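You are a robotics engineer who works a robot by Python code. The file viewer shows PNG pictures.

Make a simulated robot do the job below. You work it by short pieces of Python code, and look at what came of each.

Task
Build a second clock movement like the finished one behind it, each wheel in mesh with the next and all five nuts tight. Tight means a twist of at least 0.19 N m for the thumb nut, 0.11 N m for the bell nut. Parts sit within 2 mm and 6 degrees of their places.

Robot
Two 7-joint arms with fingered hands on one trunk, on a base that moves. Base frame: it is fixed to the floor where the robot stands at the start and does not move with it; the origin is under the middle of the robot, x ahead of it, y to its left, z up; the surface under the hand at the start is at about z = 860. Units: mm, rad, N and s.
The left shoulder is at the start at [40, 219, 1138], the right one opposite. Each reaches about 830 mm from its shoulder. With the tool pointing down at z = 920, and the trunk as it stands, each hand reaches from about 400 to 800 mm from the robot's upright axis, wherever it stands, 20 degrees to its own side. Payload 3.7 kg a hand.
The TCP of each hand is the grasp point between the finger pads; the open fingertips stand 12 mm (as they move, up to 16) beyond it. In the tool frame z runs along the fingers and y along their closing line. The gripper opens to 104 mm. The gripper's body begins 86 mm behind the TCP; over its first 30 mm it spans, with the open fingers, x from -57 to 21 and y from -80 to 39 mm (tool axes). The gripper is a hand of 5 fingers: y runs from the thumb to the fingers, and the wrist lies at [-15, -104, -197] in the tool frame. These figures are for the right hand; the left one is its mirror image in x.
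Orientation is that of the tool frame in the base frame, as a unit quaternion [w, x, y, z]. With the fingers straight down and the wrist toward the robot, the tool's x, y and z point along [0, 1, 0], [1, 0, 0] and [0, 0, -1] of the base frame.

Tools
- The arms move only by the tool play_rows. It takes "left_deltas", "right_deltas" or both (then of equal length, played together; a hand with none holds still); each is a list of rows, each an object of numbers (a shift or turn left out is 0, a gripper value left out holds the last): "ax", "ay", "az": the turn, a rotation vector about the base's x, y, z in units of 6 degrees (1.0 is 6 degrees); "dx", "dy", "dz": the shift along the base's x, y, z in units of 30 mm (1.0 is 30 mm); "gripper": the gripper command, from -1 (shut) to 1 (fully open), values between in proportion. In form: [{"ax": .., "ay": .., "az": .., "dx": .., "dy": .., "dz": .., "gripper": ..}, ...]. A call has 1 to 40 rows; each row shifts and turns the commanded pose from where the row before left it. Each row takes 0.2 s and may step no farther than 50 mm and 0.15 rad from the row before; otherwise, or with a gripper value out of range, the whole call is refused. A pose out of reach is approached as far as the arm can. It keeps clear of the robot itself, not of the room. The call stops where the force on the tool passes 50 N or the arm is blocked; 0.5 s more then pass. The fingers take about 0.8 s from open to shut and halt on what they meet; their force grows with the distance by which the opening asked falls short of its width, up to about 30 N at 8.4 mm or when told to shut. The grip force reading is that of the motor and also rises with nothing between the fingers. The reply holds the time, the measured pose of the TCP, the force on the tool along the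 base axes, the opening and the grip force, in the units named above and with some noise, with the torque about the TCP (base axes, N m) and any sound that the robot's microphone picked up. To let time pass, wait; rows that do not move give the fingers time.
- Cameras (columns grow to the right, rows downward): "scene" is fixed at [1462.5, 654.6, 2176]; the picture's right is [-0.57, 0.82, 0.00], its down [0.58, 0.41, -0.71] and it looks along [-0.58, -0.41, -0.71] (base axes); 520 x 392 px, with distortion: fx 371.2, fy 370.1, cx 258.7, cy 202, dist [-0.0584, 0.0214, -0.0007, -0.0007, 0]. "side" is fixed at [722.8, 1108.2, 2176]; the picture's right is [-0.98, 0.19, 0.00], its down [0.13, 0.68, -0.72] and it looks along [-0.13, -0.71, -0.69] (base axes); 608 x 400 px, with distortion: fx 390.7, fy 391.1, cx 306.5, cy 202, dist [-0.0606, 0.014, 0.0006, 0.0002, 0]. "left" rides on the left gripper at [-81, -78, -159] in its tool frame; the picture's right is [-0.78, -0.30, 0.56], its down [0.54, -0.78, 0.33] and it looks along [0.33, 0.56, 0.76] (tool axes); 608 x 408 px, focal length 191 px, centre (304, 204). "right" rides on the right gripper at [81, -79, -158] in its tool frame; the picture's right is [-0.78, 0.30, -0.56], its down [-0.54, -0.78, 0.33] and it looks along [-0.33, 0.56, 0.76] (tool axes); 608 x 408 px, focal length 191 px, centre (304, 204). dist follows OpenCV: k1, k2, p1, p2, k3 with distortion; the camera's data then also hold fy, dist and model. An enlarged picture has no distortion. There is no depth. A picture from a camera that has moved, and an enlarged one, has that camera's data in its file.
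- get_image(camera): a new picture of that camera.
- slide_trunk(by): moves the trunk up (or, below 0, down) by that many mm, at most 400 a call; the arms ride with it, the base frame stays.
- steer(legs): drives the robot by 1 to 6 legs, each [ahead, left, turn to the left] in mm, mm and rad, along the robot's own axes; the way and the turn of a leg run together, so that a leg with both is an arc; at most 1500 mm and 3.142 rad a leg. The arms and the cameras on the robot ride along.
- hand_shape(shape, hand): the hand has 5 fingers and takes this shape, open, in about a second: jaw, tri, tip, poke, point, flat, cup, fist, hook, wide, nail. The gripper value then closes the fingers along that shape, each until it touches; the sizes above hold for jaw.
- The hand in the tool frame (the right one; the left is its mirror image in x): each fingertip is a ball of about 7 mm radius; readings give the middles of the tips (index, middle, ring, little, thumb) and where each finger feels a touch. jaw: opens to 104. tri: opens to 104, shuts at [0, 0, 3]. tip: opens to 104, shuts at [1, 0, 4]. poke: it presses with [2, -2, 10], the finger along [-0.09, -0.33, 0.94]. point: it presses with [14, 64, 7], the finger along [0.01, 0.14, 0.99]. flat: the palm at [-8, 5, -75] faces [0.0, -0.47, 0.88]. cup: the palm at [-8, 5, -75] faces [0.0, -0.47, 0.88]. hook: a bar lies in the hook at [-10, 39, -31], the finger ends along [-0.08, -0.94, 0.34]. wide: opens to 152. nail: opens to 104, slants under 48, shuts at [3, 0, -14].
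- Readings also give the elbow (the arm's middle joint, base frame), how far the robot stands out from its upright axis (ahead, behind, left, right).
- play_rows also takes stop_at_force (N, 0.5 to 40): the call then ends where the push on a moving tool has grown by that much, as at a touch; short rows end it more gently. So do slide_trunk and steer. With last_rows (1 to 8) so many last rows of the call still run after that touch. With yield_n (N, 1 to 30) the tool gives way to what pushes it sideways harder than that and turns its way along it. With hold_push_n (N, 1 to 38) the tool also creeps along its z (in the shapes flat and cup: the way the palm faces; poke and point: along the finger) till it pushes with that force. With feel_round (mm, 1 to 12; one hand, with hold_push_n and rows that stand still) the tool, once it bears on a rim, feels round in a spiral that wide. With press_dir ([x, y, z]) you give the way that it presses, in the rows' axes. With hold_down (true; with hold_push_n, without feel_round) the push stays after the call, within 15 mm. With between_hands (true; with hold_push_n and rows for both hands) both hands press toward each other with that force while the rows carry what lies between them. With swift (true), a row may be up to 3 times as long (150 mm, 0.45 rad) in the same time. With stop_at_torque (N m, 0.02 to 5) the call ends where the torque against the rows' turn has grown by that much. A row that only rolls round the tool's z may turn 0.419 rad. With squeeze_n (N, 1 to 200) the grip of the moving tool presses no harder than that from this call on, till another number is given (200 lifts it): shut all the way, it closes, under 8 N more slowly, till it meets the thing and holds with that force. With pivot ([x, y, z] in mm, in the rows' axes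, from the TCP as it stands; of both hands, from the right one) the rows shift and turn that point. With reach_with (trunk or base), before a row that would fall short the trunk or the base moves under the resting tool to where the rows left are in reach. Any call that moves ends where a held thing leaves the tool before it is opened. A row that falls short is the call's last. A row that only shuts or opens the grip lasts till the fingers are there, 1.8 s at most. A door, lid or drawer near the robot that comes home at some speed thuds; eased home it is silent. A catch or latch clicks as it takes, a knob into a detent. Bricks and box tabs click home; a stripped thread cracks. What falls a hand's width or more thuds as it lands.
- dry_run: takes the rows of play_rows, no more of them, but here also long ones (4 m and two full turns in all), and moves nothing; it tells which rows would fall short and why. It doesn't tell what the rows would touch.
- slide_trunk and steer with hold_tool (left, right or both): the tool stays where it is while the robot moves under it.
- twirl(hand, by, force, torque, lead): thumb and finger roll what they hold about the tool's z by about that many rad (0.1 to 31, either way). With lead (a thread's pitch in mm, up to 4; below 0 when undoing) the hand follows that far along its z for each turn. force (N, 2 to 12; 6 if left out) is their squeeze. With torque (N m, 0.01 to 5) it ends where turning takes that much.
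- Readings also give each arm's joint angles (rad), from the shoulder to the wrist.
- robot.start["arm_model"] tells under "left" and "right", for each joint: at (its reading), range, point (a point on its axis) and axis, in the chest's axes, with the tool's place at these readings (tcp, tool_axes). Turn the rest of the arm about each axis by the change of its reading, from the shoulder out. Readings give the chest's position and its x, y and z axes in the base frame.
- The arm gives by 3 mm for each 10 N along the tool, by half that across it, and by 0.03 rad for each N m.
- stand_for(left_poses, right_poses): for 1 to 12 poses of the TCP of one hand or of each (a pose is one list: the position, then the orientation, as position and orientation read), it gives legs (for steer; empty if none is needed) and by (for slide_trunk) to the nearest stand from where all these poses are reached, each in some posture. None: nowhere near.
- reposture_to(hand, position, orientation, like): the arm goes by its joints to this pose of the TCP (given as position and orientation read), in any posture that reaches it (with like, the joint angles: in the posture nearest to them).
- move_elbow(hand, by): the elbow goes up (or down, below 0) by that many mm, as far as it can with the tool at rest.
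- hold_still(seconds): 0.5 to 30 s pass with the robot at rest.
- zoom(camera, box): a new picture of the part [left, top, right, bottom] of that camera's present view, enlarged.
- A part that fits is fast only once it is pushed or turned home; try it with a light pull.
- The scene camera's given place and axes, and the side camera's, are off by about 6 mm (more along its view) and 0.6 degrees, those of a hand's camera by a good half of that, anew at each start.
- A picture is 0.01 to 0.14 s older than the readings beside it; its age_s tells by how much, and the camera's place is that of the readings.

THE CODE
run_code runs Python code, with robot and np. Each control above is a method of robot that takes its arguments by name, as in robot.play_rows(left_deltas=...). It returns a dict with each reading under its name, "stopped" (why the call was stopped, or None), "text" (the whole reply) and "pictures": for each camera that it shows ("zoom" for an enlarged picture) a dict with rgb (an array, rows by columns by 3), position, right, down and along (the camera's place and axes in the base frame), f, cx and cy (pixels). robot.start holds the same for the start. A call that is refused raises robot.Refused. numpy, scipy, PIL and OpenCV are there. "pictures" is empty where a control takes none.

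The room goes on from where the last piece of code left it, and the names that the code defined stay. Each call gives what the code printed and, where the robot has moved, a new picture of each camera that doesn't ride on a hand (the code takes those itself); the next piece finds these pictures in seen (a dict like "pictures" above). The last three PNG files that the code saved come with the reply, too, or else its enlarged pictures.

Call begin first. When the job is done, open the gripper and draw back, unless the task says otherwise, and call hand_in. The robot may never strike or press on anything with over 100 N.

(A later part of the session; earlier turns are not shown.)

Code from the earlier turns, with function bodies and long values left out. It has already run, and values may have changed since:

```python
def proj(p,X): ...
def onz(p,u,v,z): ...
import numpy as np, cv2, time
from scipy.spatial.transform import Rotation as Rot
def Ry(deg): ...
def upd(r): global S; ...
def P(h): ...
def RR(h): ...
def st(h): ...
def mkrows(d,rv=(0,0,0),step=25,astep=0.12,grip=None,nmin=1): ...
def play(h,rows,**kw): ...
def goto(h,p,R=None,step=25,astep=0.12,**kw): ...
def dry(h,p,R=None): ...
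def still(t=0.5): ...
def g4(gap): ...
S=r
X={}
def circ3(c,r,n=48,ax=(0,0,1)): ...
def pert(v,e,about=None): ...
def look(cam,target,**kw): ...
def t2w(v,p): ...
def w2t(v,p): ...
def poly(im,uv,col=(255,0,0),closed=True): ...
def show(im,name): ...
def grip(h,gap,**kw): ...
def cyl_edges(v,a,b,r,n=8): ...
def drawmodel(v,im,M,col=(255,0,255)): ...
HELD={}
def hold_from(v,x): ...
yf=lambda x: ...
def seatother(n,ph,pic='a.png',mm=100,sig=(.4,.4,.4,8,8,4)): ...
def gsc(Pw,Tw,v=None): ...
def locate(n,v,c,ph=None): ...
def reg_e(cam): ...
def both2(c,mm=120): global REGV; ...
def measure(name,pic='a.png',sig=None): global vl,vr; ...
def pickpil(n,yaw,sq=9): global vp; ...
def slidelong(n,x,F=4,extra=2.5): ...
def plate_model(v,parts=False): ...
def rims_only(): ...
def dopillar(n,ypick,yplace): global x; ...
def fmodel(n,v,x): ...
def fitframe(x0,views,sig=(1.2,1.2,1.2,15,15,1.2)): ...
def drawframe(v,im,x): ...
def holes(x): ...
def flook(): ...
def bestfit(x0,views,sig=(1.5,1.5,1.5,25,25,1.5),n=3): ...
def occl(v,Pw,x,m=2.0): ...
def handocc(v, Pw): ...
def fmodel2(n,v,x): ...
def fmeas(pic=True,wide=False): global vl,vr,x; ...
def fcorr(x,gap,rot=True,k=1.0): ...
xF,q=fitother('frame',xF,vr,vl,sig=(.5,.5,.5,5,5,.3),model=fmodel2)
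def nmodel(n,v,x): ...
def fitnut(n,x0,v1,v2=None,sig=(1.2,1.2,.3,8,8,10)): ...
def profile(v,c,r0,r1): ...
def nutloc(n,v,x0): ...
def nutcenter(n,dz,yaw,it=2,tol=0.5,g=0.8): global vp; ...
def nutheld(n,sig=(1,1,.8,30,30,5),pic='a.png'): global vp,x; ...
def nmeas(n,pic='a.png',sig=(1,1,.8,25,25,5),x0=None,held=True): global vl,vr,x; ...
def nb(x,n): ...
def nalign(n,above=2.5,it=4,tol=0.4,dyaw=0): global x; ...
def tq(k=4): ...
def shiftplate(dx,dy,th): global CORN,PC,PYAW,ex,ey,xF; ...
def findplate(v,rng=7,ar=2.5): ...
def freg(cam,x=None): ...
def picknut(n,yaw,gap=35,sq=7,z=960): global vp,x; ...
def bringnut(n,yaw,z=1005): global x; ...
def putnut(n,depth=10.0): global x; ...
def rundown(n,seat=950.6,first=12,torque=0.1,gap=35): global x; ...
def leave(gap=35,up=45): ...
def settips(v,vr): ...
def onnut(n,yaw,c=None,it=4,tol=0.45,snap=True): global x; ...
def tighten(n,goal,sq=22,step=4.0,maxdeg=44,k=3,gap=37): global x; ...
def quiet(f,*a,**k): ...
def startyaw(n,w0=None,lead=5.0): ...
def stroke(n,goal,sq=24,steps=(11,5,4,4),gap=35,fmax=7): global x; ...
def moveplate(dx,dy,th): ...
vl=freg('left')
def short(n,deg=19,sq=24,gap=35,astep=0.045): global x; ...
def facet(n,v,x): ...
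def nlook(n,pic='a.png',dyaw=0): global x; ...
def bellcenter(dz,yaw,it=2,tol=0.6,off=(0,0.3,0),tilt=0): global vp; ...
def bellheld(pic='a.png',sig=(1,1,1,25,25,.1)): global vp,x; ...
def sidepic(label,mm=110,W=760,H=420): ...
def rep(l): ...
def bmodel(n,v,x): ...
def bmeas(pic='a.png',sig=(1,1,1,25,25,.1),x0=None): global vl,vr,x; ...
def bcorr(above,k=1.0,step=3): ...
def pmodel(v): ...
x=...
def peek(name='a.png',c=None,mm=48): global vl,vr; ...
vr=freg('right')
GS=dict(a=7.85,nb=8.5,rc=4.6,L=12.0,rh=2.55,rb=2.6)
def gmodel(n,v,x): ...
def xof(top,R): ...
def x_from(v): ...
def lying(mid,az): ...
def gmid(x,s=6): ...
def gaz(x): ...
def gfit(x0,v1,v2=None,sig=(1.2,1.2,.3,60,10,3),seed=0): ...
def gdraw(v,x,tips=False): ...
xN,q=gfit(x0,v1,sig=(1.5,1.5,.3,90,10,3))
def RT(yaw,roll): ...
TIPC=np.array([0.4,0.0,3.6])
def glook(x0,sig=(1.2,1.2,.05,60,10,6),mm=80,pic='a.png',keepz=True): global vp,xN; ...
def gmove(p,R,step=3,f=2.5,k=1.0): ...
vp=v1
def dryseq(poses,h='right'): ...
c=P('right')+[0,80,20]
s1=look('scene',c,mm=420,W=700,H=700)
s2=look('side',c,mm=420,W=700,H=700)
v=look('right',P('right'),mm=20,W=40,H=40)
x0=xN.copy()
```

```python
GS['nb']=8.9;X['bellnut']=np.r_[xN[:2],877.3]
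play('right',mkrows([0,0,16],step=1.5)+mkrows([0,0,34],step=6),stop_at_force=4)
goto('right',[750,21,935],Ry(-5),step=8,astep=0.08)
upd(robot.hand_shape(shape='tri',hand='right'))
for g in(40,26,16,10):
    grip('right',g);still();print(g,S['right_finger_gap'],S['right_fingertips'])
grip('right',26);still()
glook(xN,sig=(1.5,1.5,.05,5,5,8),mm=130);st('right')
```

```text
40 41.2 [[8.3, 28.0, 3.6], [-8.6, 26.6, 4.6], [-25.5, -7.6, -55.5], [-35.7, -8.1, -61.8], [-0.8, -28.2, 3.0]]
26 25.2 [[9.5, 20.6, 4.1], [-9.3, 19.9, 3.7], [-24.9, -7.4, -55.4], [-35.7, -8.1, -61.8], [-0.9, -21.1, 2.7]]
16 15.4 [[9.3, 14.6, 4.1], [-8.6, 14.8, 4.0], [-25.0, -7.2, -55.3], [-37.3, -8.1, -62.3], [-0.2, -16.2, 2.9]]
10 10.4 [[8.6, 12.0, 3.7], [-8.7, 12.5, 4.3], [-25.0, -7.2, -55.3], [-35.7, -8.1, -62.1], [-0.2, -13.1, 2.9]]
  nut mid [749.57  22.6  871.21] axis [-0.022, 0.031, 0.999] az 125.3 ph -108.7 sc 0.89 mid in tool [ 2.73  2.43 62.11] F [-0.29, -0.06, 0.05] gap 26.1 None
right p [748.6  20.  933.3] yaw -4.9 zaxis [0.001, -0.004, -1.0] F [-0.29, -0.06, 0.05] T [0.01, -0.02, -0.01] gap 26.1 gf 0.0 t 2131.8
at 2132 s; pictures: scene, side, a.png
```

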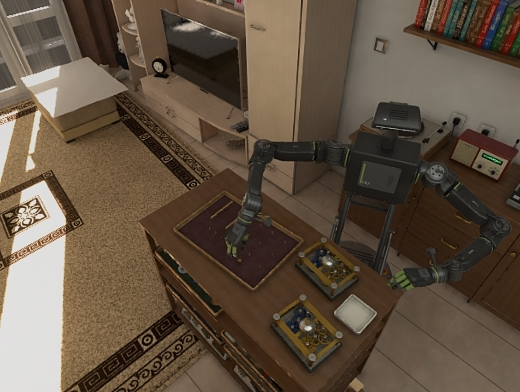

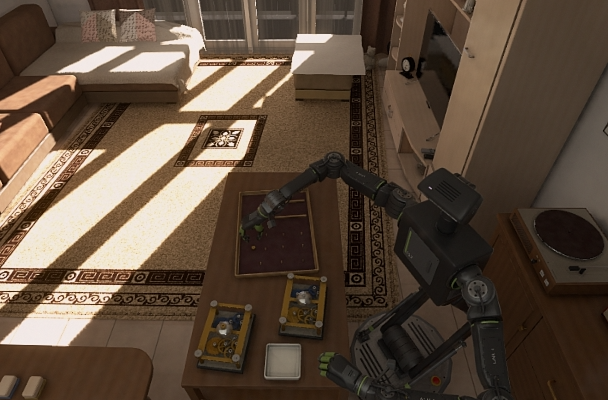

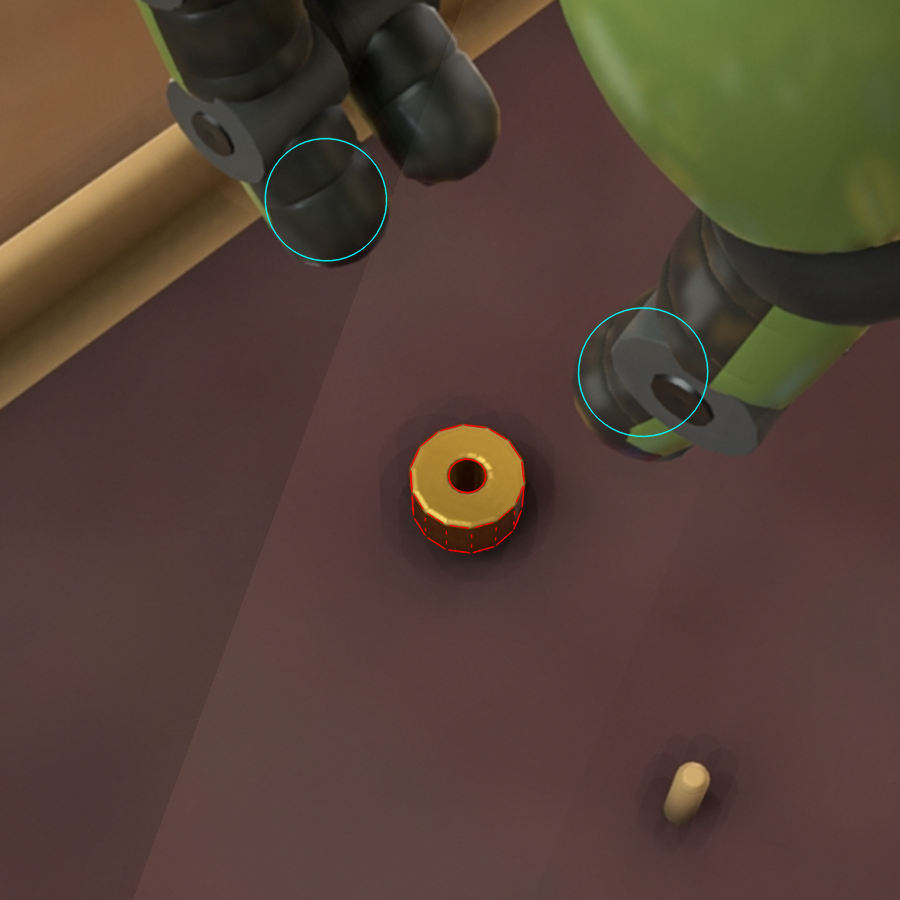

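```python
src='''
def drawtips(v,im,r=7):
    for i in ((0,1,4) if S['right_shape']=='tri' else (0,4)):
        c=t2w(v,v['tips'][i]);poly(im,proj(v,circ3(c,r,48,c-v['position'])),(0,255,255))
def gstand(pic='a.png',ztop=877.3):
    global xN
    x0=xN.copy();x0[3:5]=0;x0[2]=ztop;quiet(glook,x0,sig=(1.2,1.2,.05,3,3,5),pic=pic);xN[:3]=onz(vp,*proj(vp,xN[:3]),ztop)
    print('  top',xN[:3],'in tool',w2t(vp,xN[:3]),'F',S.get('right_mean force'),S.get('right_touch'));return xN
def gover(c,yaw,step=2,k=1.0,f=2.0):
    R=Ry(yaw);return gmove(xN[:3]-R@np.array(c,float)+R@TIPC,R,step=step,k=k,f=f)
'''
open('lib36.py','w').write(src);exec(src)
gstand(None)
gover((0,0.9,16),-5,step=6);gstand(None)
gover((0,0.9,4),-5,step=2);gstand('b.png')
gover((0,0.9,0.3),-5,step=0.6,k=0.9,f=1.5);gstand();st('right')
```

```text
nut mid [749.57  22.62 871.31] axis [-0.024, 0.035, 0.999] az 124.7 ph -107.9 sc 0.89 mid in tool [ 2.75  2.42 62.01] F [-0.29, -0.06, 0.05] gap 26.1 None
  top [749.42  22.82 877.3 ] in tool [ 2.93  2.28 56.02] F [-0.29, -0.06, 0.05] None
  move [  1.76   2.63 -40.02] [0. 0. 0.]
  nut mid [751.33  21.42 871.33] axis [-0.0, 0.035, 0.999] az 90.6 ph -109.1 sc 0.90 mid in tool [-1.05  0.04 22.56] F [0.26, 0.2, 0.21] gap 26.1 None
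  top [751.34  21.62 877.3 ] in tool [-0.87  0.04 16.58] F [0.26, 0.2, 0.21] None
  move [ -0.9   -0.84 -12.58] [0. 0. 0.]
  nut mid [750.3   23.29 871.3 ] axis [-0.001, 0.028, 1.0] az 91.2 ph -110.0 sc 0.89 mid in tool [ 0.23 -0.    8.12] F [-0.29, -0.11, 0.03] gap 26.1 None
  top [750.29  23.46 877.3 ] in tool [ 0.38 -0.02  2.12] F [-0.29, -0.11, 0.03] None
  move [-0.88  0.45 -1.82] [0. 0. 0.]
  nut mid [750.62  22.22 871.31] axis [-0.001, 0.039, 0.999] az 91.1 ph -109.9 sc 0.89 mid in tool [-0.22  1.2   8.  ] F [-0.2, 0.09, 0.02] gap 26.1 None
  top [750.62  22.45 877.3 ] in tool [-0.01  1.18  2.01] F [-0.2, 0.09, 0.02] None
right p [749.2  23.6 879.5] yaw -4.9 zaxis [0.001, -0.004, -1.0] F [-0.2, 0.09, 0.02] T [0.01, 0.05, 0.0] gap 26.1 gf 0.1 t 2138.3
at 2138 s; pictures: scene, side, b.png, a.png
```

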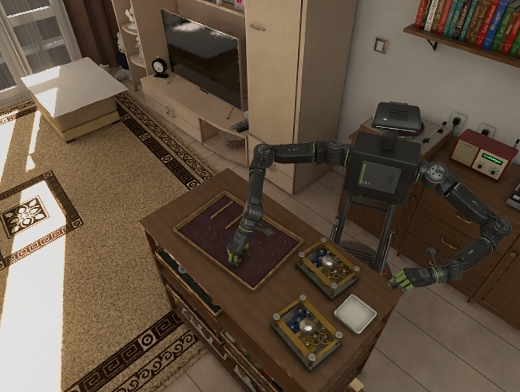

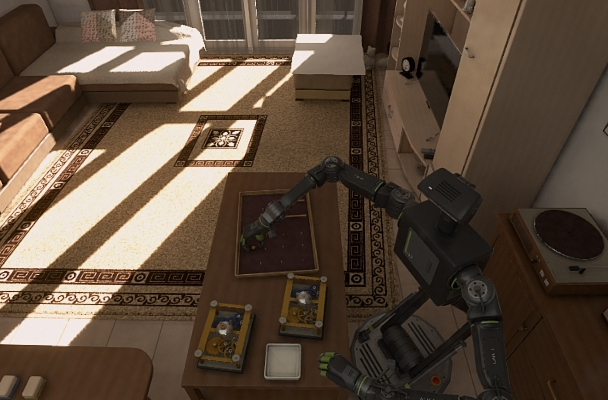

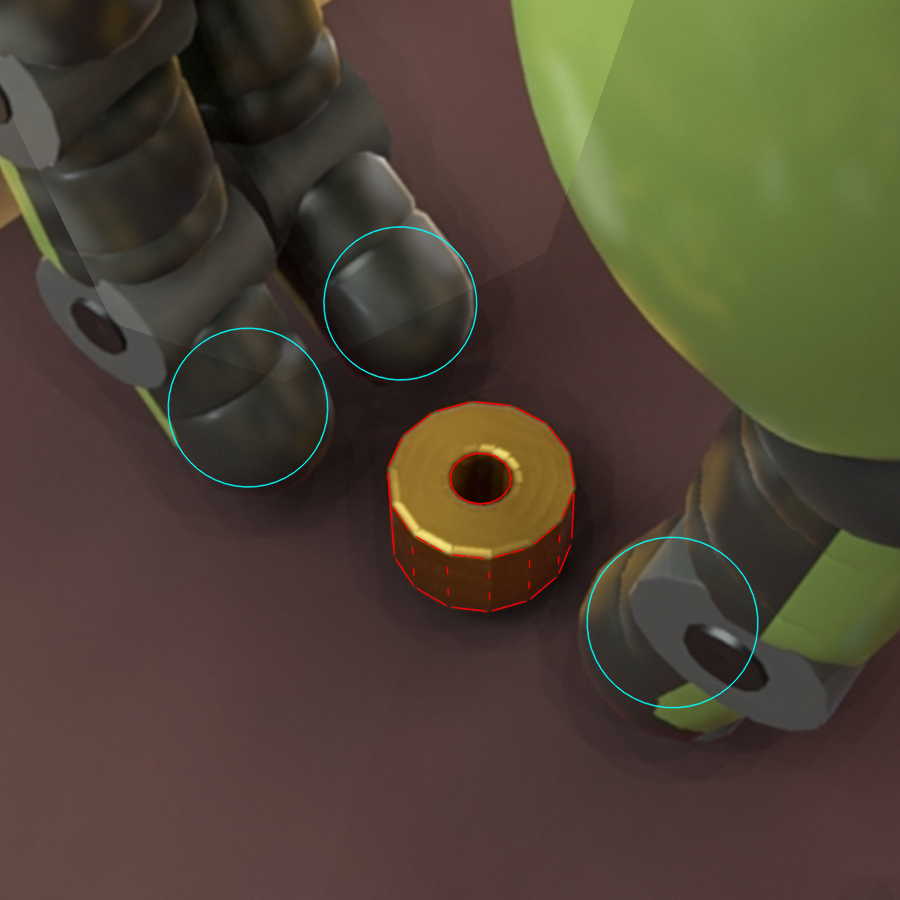

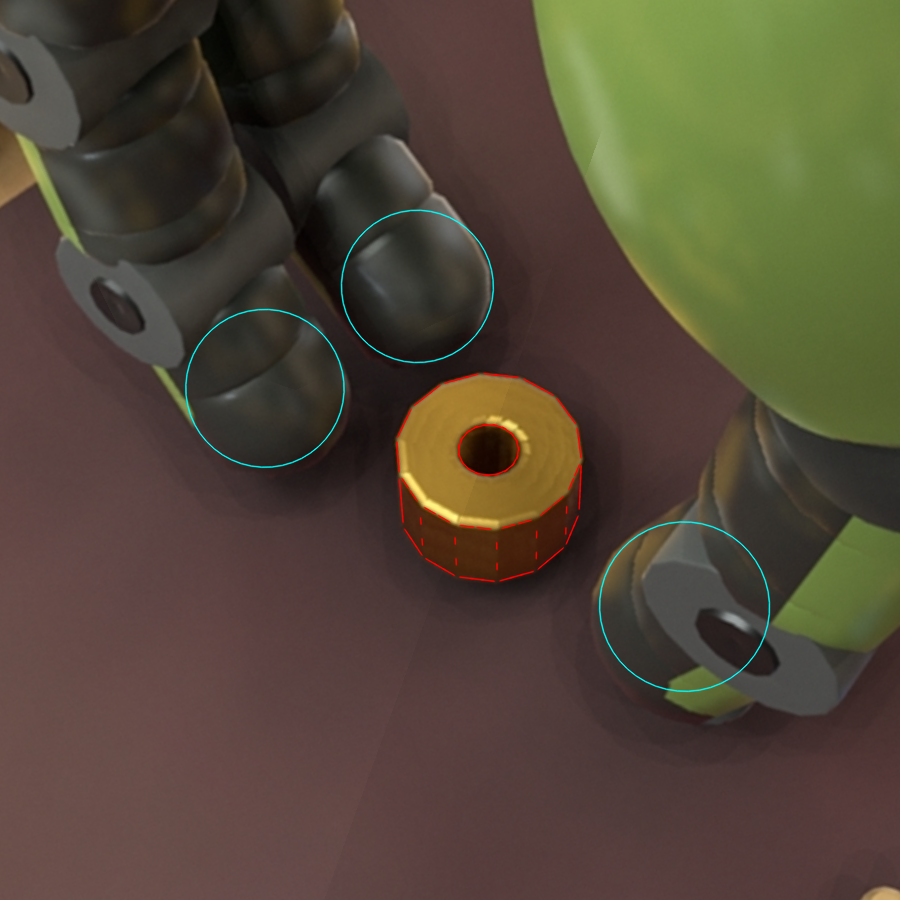

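```python
play('right',mkrows([0,0,-3.2],step=0.3),stop_at_force=1.3);still();gstand();st('right')
def ontool(v,p,z):
    c=w2t(v,v['position']);q=w2t(v,p);return c+(q-c)*(z-c[2])/(q[2]-c[2])
print(ontool(vp,xN[:3],0.1),S['right_fingertips'])
```

```text
STOPPED: stopped in row 11 (right hand): the force on the tool changed by as much as was asked; the commanded pose now lies on the row's line, as far along as the tool got
  >> stopped in row 11 (right hand): the force on the tool changed by as much as was asked; the commanded pose now lies on the row's line, as far along as the tool got
  nut mid [750.81  21.84 871.33] axis [-0.001, 0.041, 0.999] az 91.7 ph -108.7 sc 0.88 mid in tool [-1.07  2.51  6.48] F [0.29, -0.11, 0.8] gap 27.5 [None, None, None, None, [4.1, -24.0, 12.2]]
  top [750.82  22.07 877.3 ] in tool [-0.85  2.5   0.51] F [0.29, -0.11, 0.8] [None, None, None, None, [4.1, -24.0, 12.2]]
right p [749.1  23.9 877.2] yaw -4.9 zaxis [0.001, -0.004, -1.0] F [0.29, -0.11, 0.8] T [-0.01, 0.07, 0.0] gap 27.5 gf 0.0 t 2141.7
[-0.64  2.3   0.1 ] [[8.6, 20.5, 3.5], [-9.6, 19.8, 4.6], [-25.0, -7.2, -55.3], [-35.7, -8.1, -62.1], [-0.7, -20.9, 2.8]]
at 2142 s; pictures: scene, side, a.png
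```

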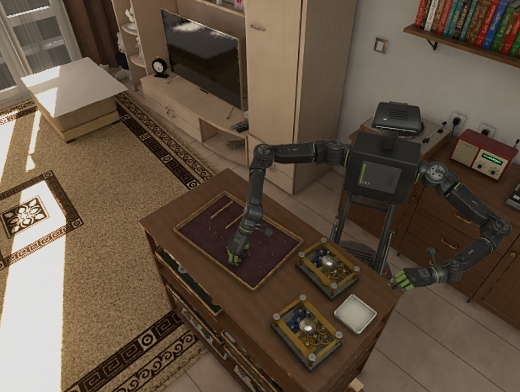

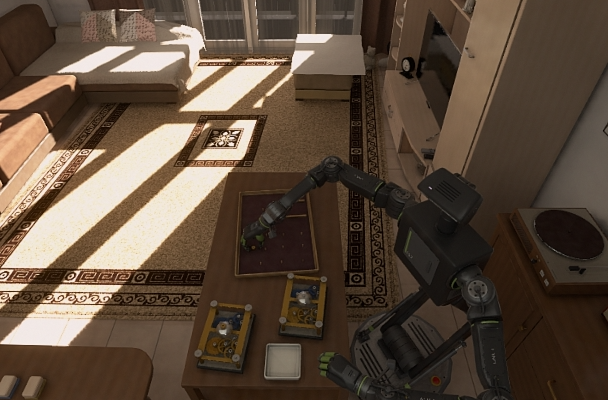

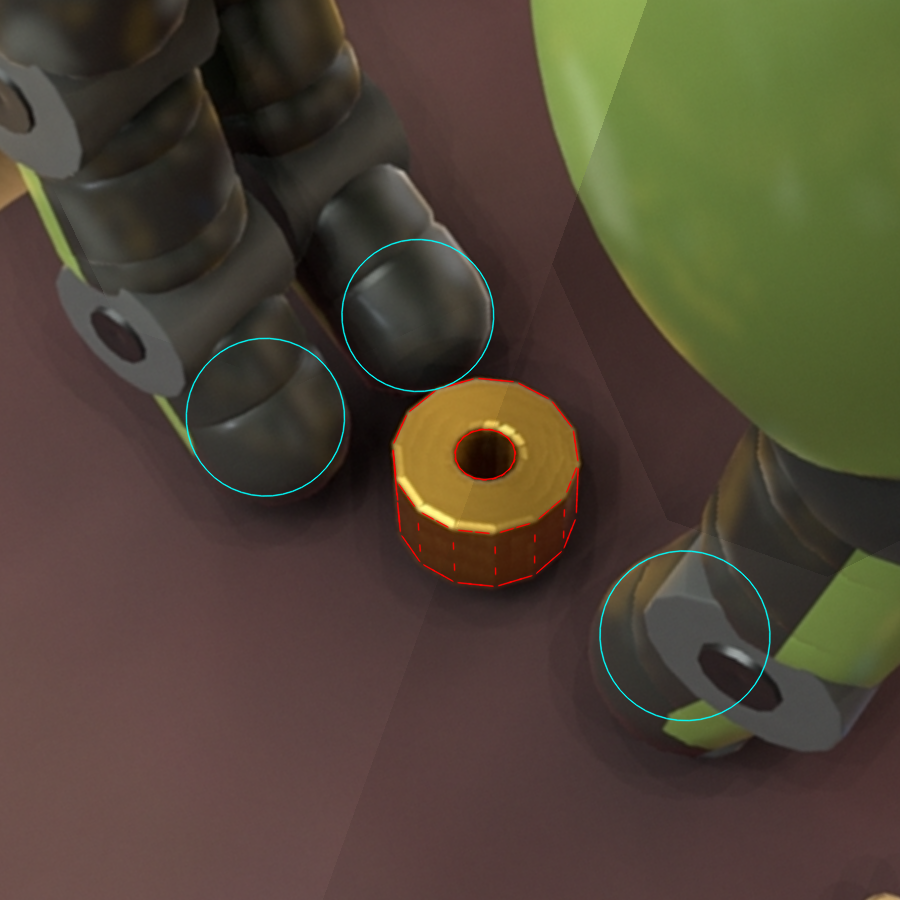

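```python
R=RR('right');play('right',mkrows([0,0,0.8],step=.4)+mkrows(R@[-0.3,1.2,0],step=.4)+mkrows([0,0,-0.6],step=.3));still();gstand(None);c=ontool(vp,xN[:3],0.3);print(c)
if np.linalg.norm(c[:2]-[-0.1,1.0])<1.1:
    hold_from(vp,xN);grip('right',0,squeeze_n=3);still(0.8);print(S['right_finger_gap'],S['right_finger_force'],S.get('right_touch'))
    grip('right',0,squeeze_n=8);still(0.8);st('right');print(S.get('right_touch'),S['right_fingertips'])
    x0=xN.copy();glook(x0,sig=(1,1,.3,30,30,6));print(ontool(vp,xN[:3],0.3))
```

```text
nut mid [750.37  22.2  871.31] axis [-0.001, 0.032, 0.999] az 92.1 ph -109.5 sc 0.89 mid in tool [0.17 0.29 6.3 ] F [0.32, -0.27, 0.18] gap 28.1 None
  top [750.37  22.39 877.3 ] in tool [0.35 0.28 0.31] F [0.32, -0.27, 0.18] None
[0.36 0.28 0.3 ]
8.6 2.6 [[4.6, 6.5, 4.6], [-4.5, 4.4, 3.9], None, None, [-0.3, -8.2, 2.8]]
right p [750.3  21.9 877.8] yaw -5.0 zaxis [0.001, -0.004, -1.0] F [0.21, 0.19, 0.4] T [-0.01, 0.0, 0.01] gap 7.7 gf 7.7 t 2147.5
[[4.0, 6.0, 3.8], [-6.5, 4.7, 3.6], None, None, [0.5, -8.3, 3.1]] [[8.9, 9.5, 3.4], [-8.7, 9.1, 3.9], [-25.1, -4.3, -66.1], [-37.3, -4.7, -71.5], [-0.6, -13.0, 3.0]]
  nut mid [748.31  23.26 873.01] axis [0.015, 0.028, 1.0] az 62.5 ph -108.5 sc 0.81 mid in tool [ 1.06 -1.87  4.61] F [0.21, 0.19, 0.4] gap 7.7 [[4.0, 6.0, 3.8], [-6.5, 4.7, 3.6], None, None, [0.5, -8.3, 3.1]]
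[ 0.39 -1.01  0.3 ]
at 2147 s; pictures: scene, side, a.png
```

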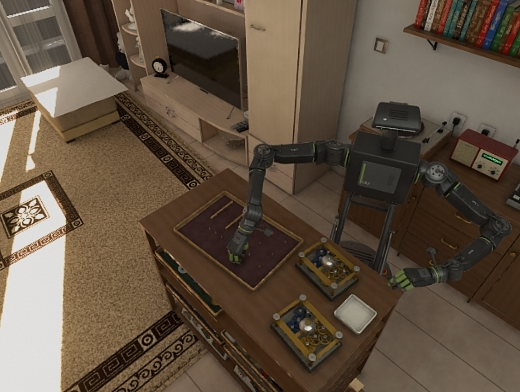

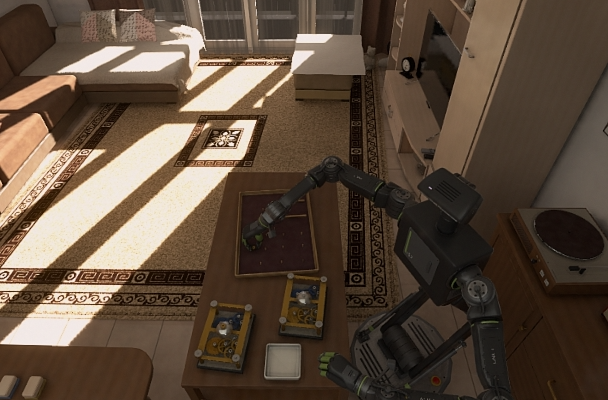

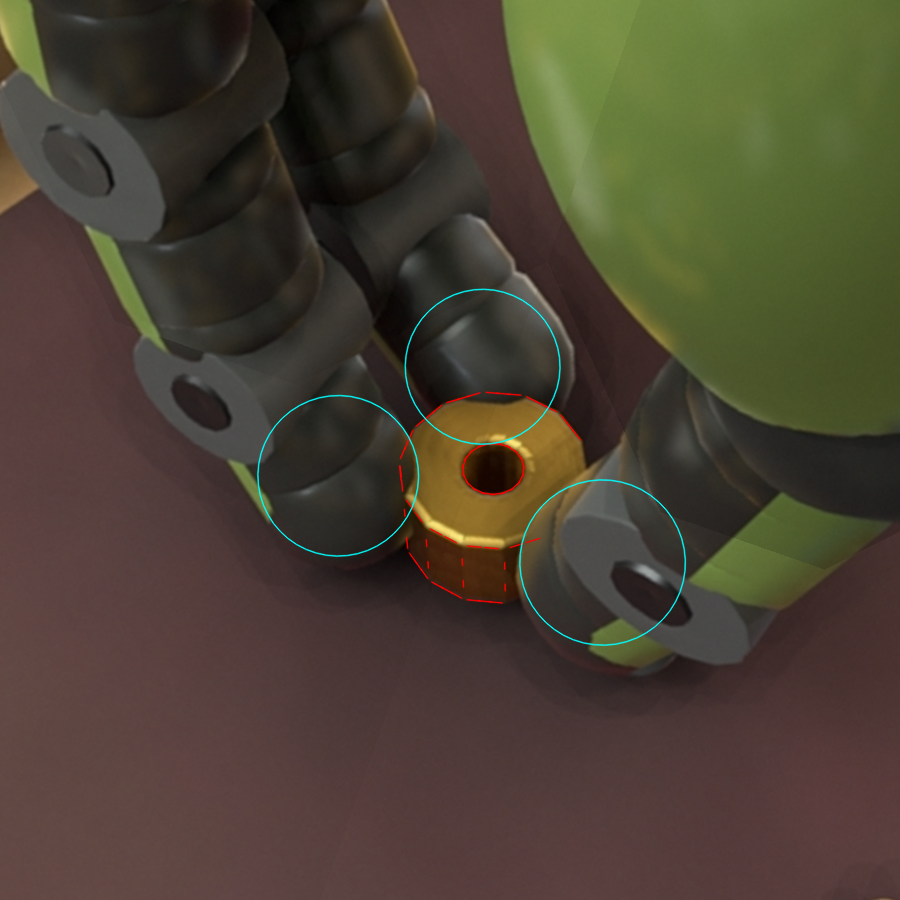

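```python
n='bellnut'
xN[:3]=t2w(vp,ontool(vp,xN[:3],0.3));xN[3:5]=0;hold_from(vp,xN);c0=HELD['c'].copy()
play('right',mkrows([0,0,5],step=0.8)+mkrows([0,0,10],step=2),stop_at_force=4);still(2.0)
v=look('right',P('right'),mm=20,W=40,H=40);glook(x_from(v),sig=(.7,.7,.3,25,25,4),pic='b.png');c1=ontool(vp,xN[:3],0.3);print(c0,c1)
if np.linalg.norm(c1-c0)<0.6:
    goto('right',[750,22,1012],step=10)
    print(dry('right',[589,354,1012],Ry(35)).split('\n')[0])
    goto('right',[589,354,1012],Ry(35),step=14,astep=0.05);goto('right',[589,354,1002],Ry(35),step=3,stop_at_force=3);still();st('right')
    v=look('right',P('right'),mm=20,W=40,H=40);glook(x_from(v),sig=(.7,.7,.3,25,25,4),mm=110);print(ontool(vp,xN[:3],0.3))
```

```text
nut mid [749.46  23.46 887.25] axis [-0.003, 0.048, 0.999] az 93.9 ph -110.1 sc 0.83 mid in tool [-0.12 -1.36  6.39] F [0.2, -0.04, -0.41] gap 8.1 [[4.8, 5.2, 4.2], [-5.8, 4.9, 3.9], None, None, [-0.3, -8.5, 2.8]]
[ 0.39 -1.01  0.3 ] [ 0.2  -1.44  0.3 ]
every row is in reach
right p [ 588.6  354.5 1002.6] yaw 34.7 zaxis [-0.004, 0.002, -1.0] F [0.18, 0.01, -0.41] T [0.0, 0.01, 0.0] gap 7.0 gf 5.4 t 2163.1
  nut mid [586.64 356.77 996.9 ] axis [0.038, 0.009, 0.999] az 12.8 ph -68.7 sc 0.84 mid in tool [ 0.47 -1.6   6.4 ] F [0.18, 0.01, -0.41] gap 7.0 [[5.2, 5.0, 4.5], [-4.7, 5.2, 4.2], None, None, [-0.4, -7.6, 2.2]]
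[ 0.46 -1.44  0.3 ]
at 2163 s; pictures: scene, side, b.png, a.png
```

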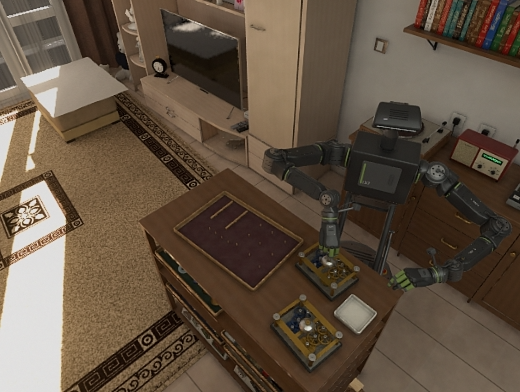

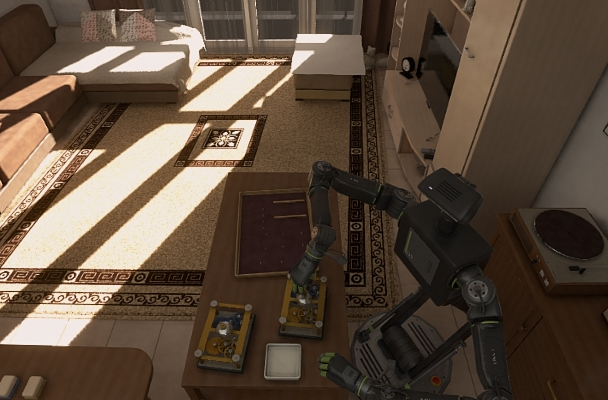

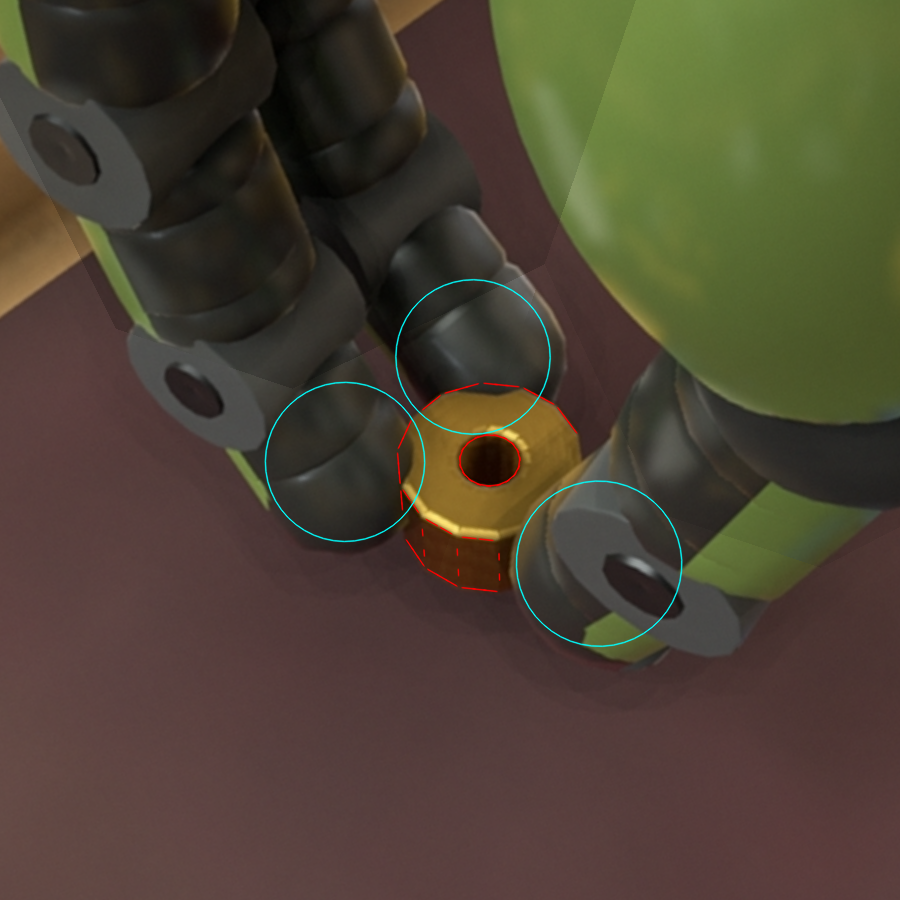

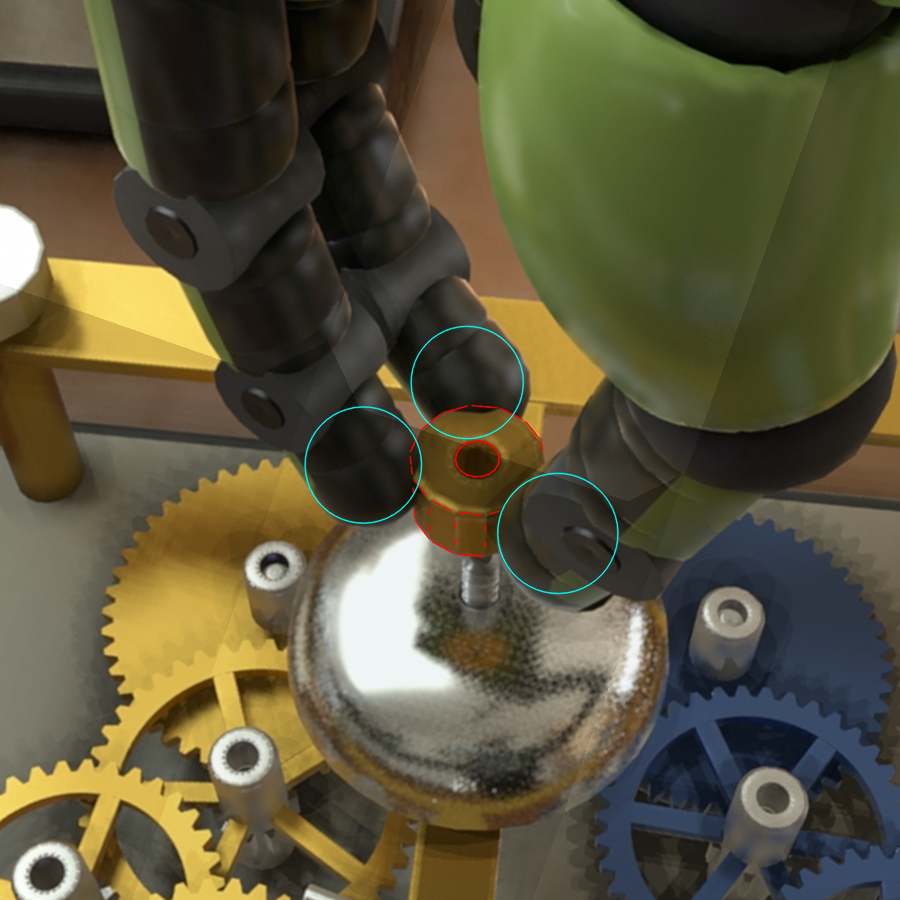

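```python
src='''
def gmeas(pic='a.png',sig=(.7,.7,.5,20,20,4),x0=None,held=True,mm=56):
    global vr,vl,xN,x
    pin=X['ST'];c=(P('right')-[0,0,10]+pin)/2 if held else pin;o=[]
    for cam in('right','left'):
        v=freg(cam,xF);w=look(cam,c,mm=mm,W=840,H=840);o.append(pert(w,v['e'],w['tcp']))
    vr,vl=o;settips(vr,vr);settips(vl,vr)
    if x0 is None: x0=x_from(vr)
    xN,q=gfit(x0,vr,vl,sig=sig);x=xN
    if held: hold_from(vr,xN)
    print('  bottom-stud',gmid(xN,12)-pin,'tilt',xN[3:5],'ph %.1f top %.2f sc %.2f'%(xN[5],xN[2],q),'in tool',w2t(vr,xN[:3]),'F',S.get('right_mean force'),'gap',S['right_finger_gap'],'gf',S['right_finger_force'])
    ims=[]
    for w in(vr,vl):
        im=gdraw(w,xN);poly(im,proj(w,circ3(pin,1.8,24)),(255,0,255));drawmodel(w,im,cyl_edges(w,pin-[0,0,8.5],pin-[0,0,1.5],2.5,4),(255,0,255));poly(im,proj(w,circ3(pin-[0,0,9.6],2.9,24)),(0,255,0));ims.append(im)
    if pic: show(np.hstack(ims),pic)
    return xN
'''
open('lib37.py','w').write(src);exec(src)
hold_from(vp,xN);gmeas();show(np.hstack([vr['rgb'],vl['rgb']]),'b.png')
```

```text
bottom-stud [-3.42  1.1  15.92] tilt [-20.92  27.06] ph -69.1 top 1002.51 sc 1.48 in tool [ 0.5  -1.38  0.41] F [0.18, 0.01, -0.41] gap 7.0 gf 5.4
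at 2163 s; pictures: a.png, b.png
```

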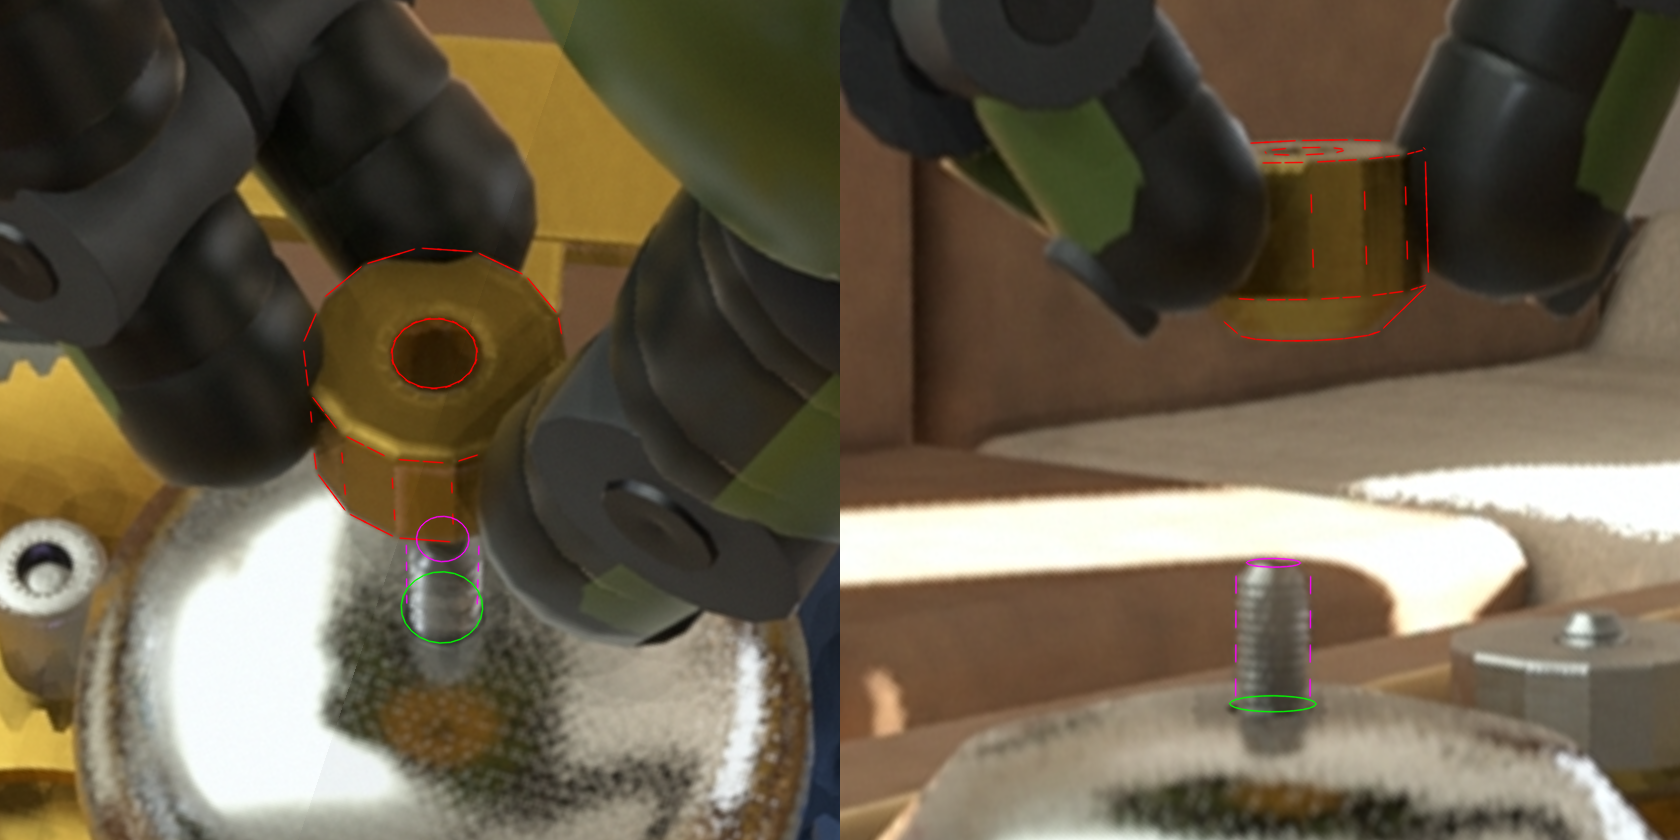

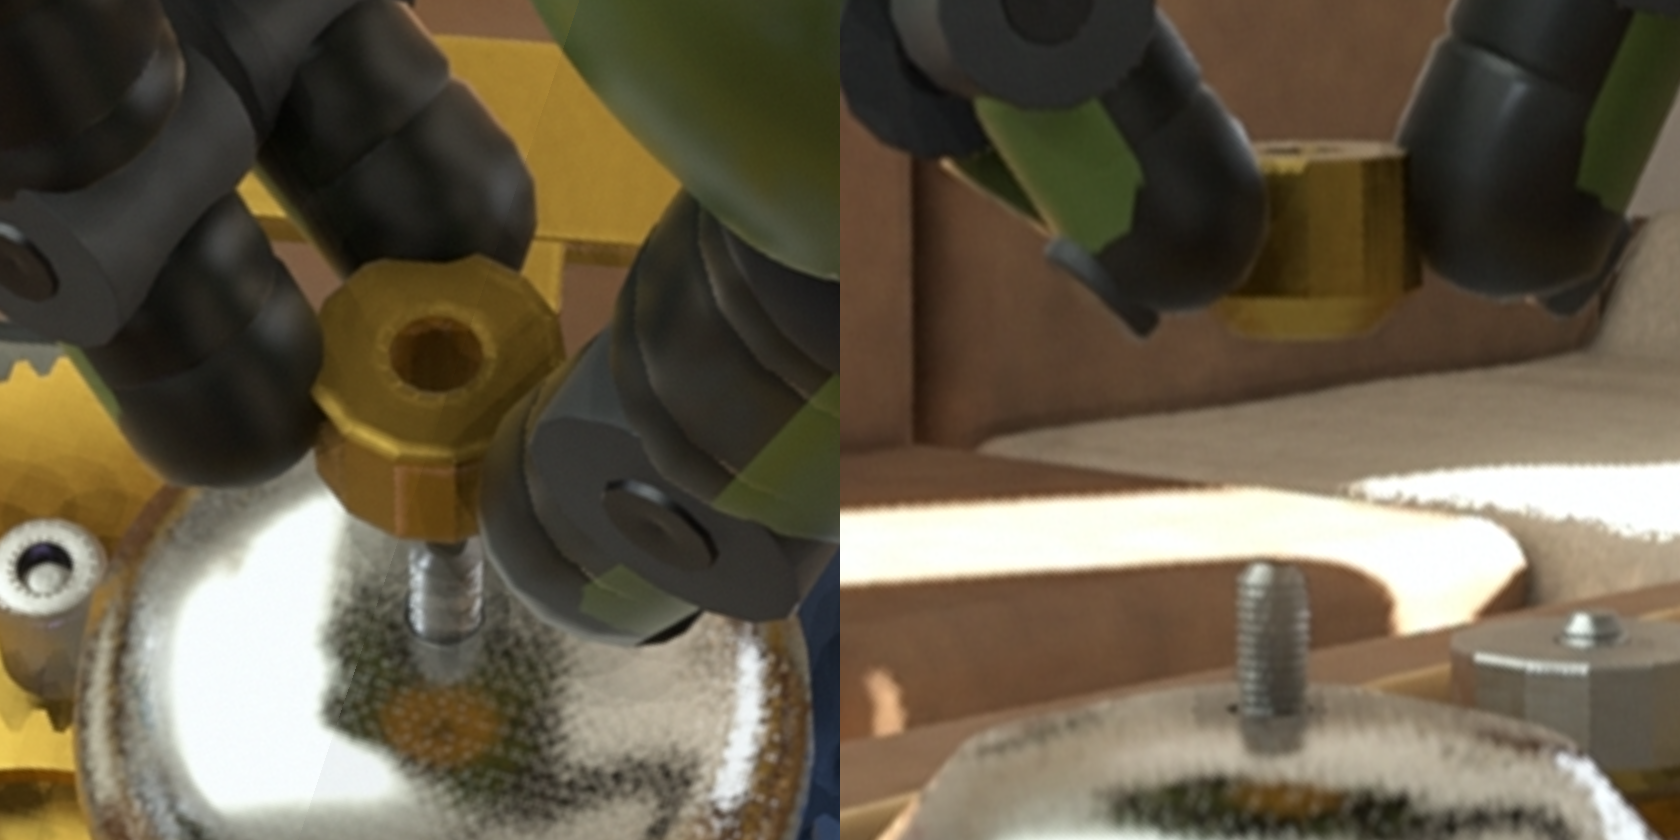

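```python
src='''
def gcorr(above,k=1.0,step=1.5,tilt=12,f=2.0,off=(0,0)):
    tl=np.linalg.norm(xN[3:5]);rv=np.r_[-xN[3:5]/1000*(tl>tilt),0];M=Rot.from_rotvec(rv).as_matrix();tcp=vr['pt']
    d=X['ST']+[off[0],off[1],above]-(tcp+M@(gmid(xN,12)-tcp));d[:2]*=k;print('  move',d,rv*1000)
    r=play('right',mkrows(d,rv,step,0.02,nmin=2),stop_at_force=f);still();return r
'''
open('lib38.py','w').write(src);exec(src)
gcorr(6);gmeas(None)
gcorr(3,step=1);gmeas(None)
gcorr(2.2,k=0.8,step=0.5,tilt=20);gmeas()
```

```text
move [ 3.08 -1.36 -9.87] [ 20.92 -27.06   0.  ]
  bottom-stud [-0.15  0.06  5.42] tilt [ 10.21 -38.37] ph -72.0 top 992.01 sc 1.62 in tool [ 0.97 -1.33  0.41] F [0.07, 0.1, -0.21] gap 6.4 gf 5.3
  move [ 0.63  0.06 -2.47] [-10.21  38.37   0.  ]
  bottom-stud [ 0.74 -0.45  3.11] tilt [-9.24  9.9 ] ph -71.5 top 989.71 sc 1.54 in tool [ 0.88 -1.23  0.22] F [-0.33, -0.23, -0.04] gap 7.4 gf 5.6
  move [-0.6   0.36 -0.91] [ 0. -0.  0.]
  bottom-stud [-0.41 -0.13  3.05] tilt [-11.83  14.13] ph -70.3 top 989.65 sc 1.58 in tool [ 0.78 -1.1   0.36] F [0.45, -0.29, 0.12] gap 7.4 gf 5.5
at 2168 s; pictures: scene, side, a.png
```

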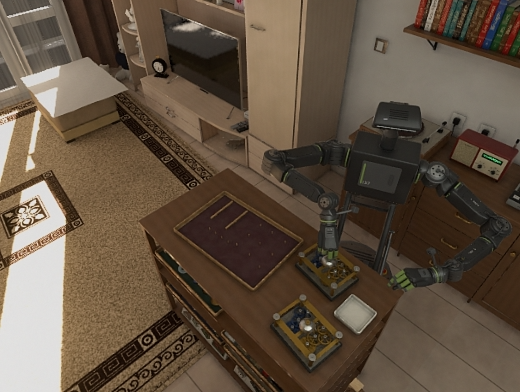

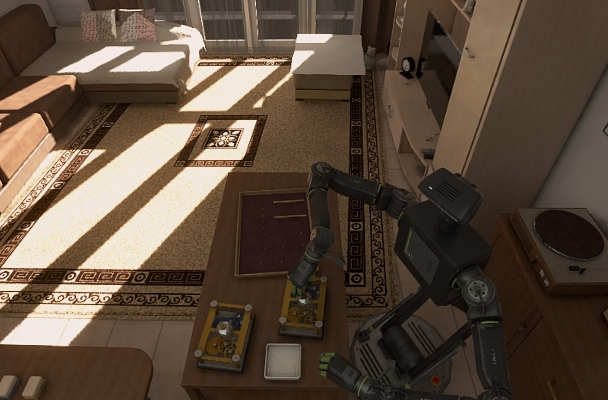

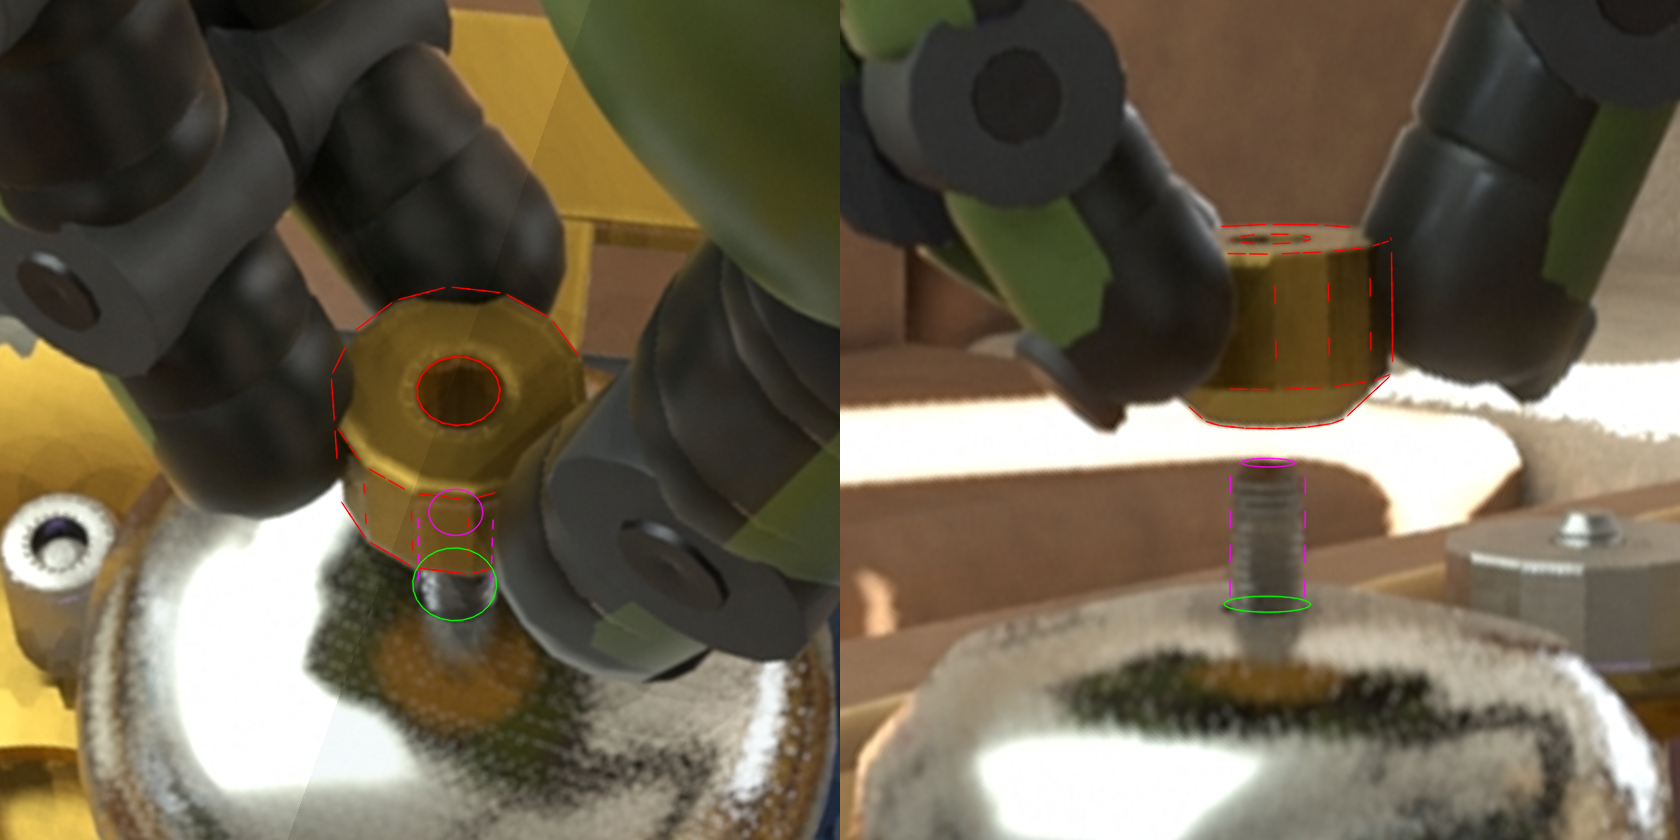

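```python
def gstep(dz,dxy=(0,0),pic=None):
    r=play('right',mkrows([dxy[0],dxy[1],0],nmin=1)+mkrows([0,0,dz],step=0.3),stop_at_force=1.5);still();gmeas(pic);b=gmid(xN,12)-X['ST'];return b,r
b,r=gstep(-1.0,(0.3,0))
b,r=gstep(-1.0,-0.35*b[:2],'a.png')
```

```text
bottom-stud [-0.35  0.23  1.95] tilt [-14.39  11.3 ] ph -68.8 top 988.55 sc 1.62 in tool [ 0.8  -1.06  0.32] F [-0.09, -0.16, -0.34] gap 7.4 gf 5.9
  bottom-stud [0.72 0.18 0.58] tilt [2.16 4.56] ph -68.8 top 987.18 sc 1.52 in tool [ 0.69 -1.08  0.52] F [0.21, -0.23, -0.09] gap 6.2 gf 7.0
at 2172 s; pictures: scene, side, a.png
```

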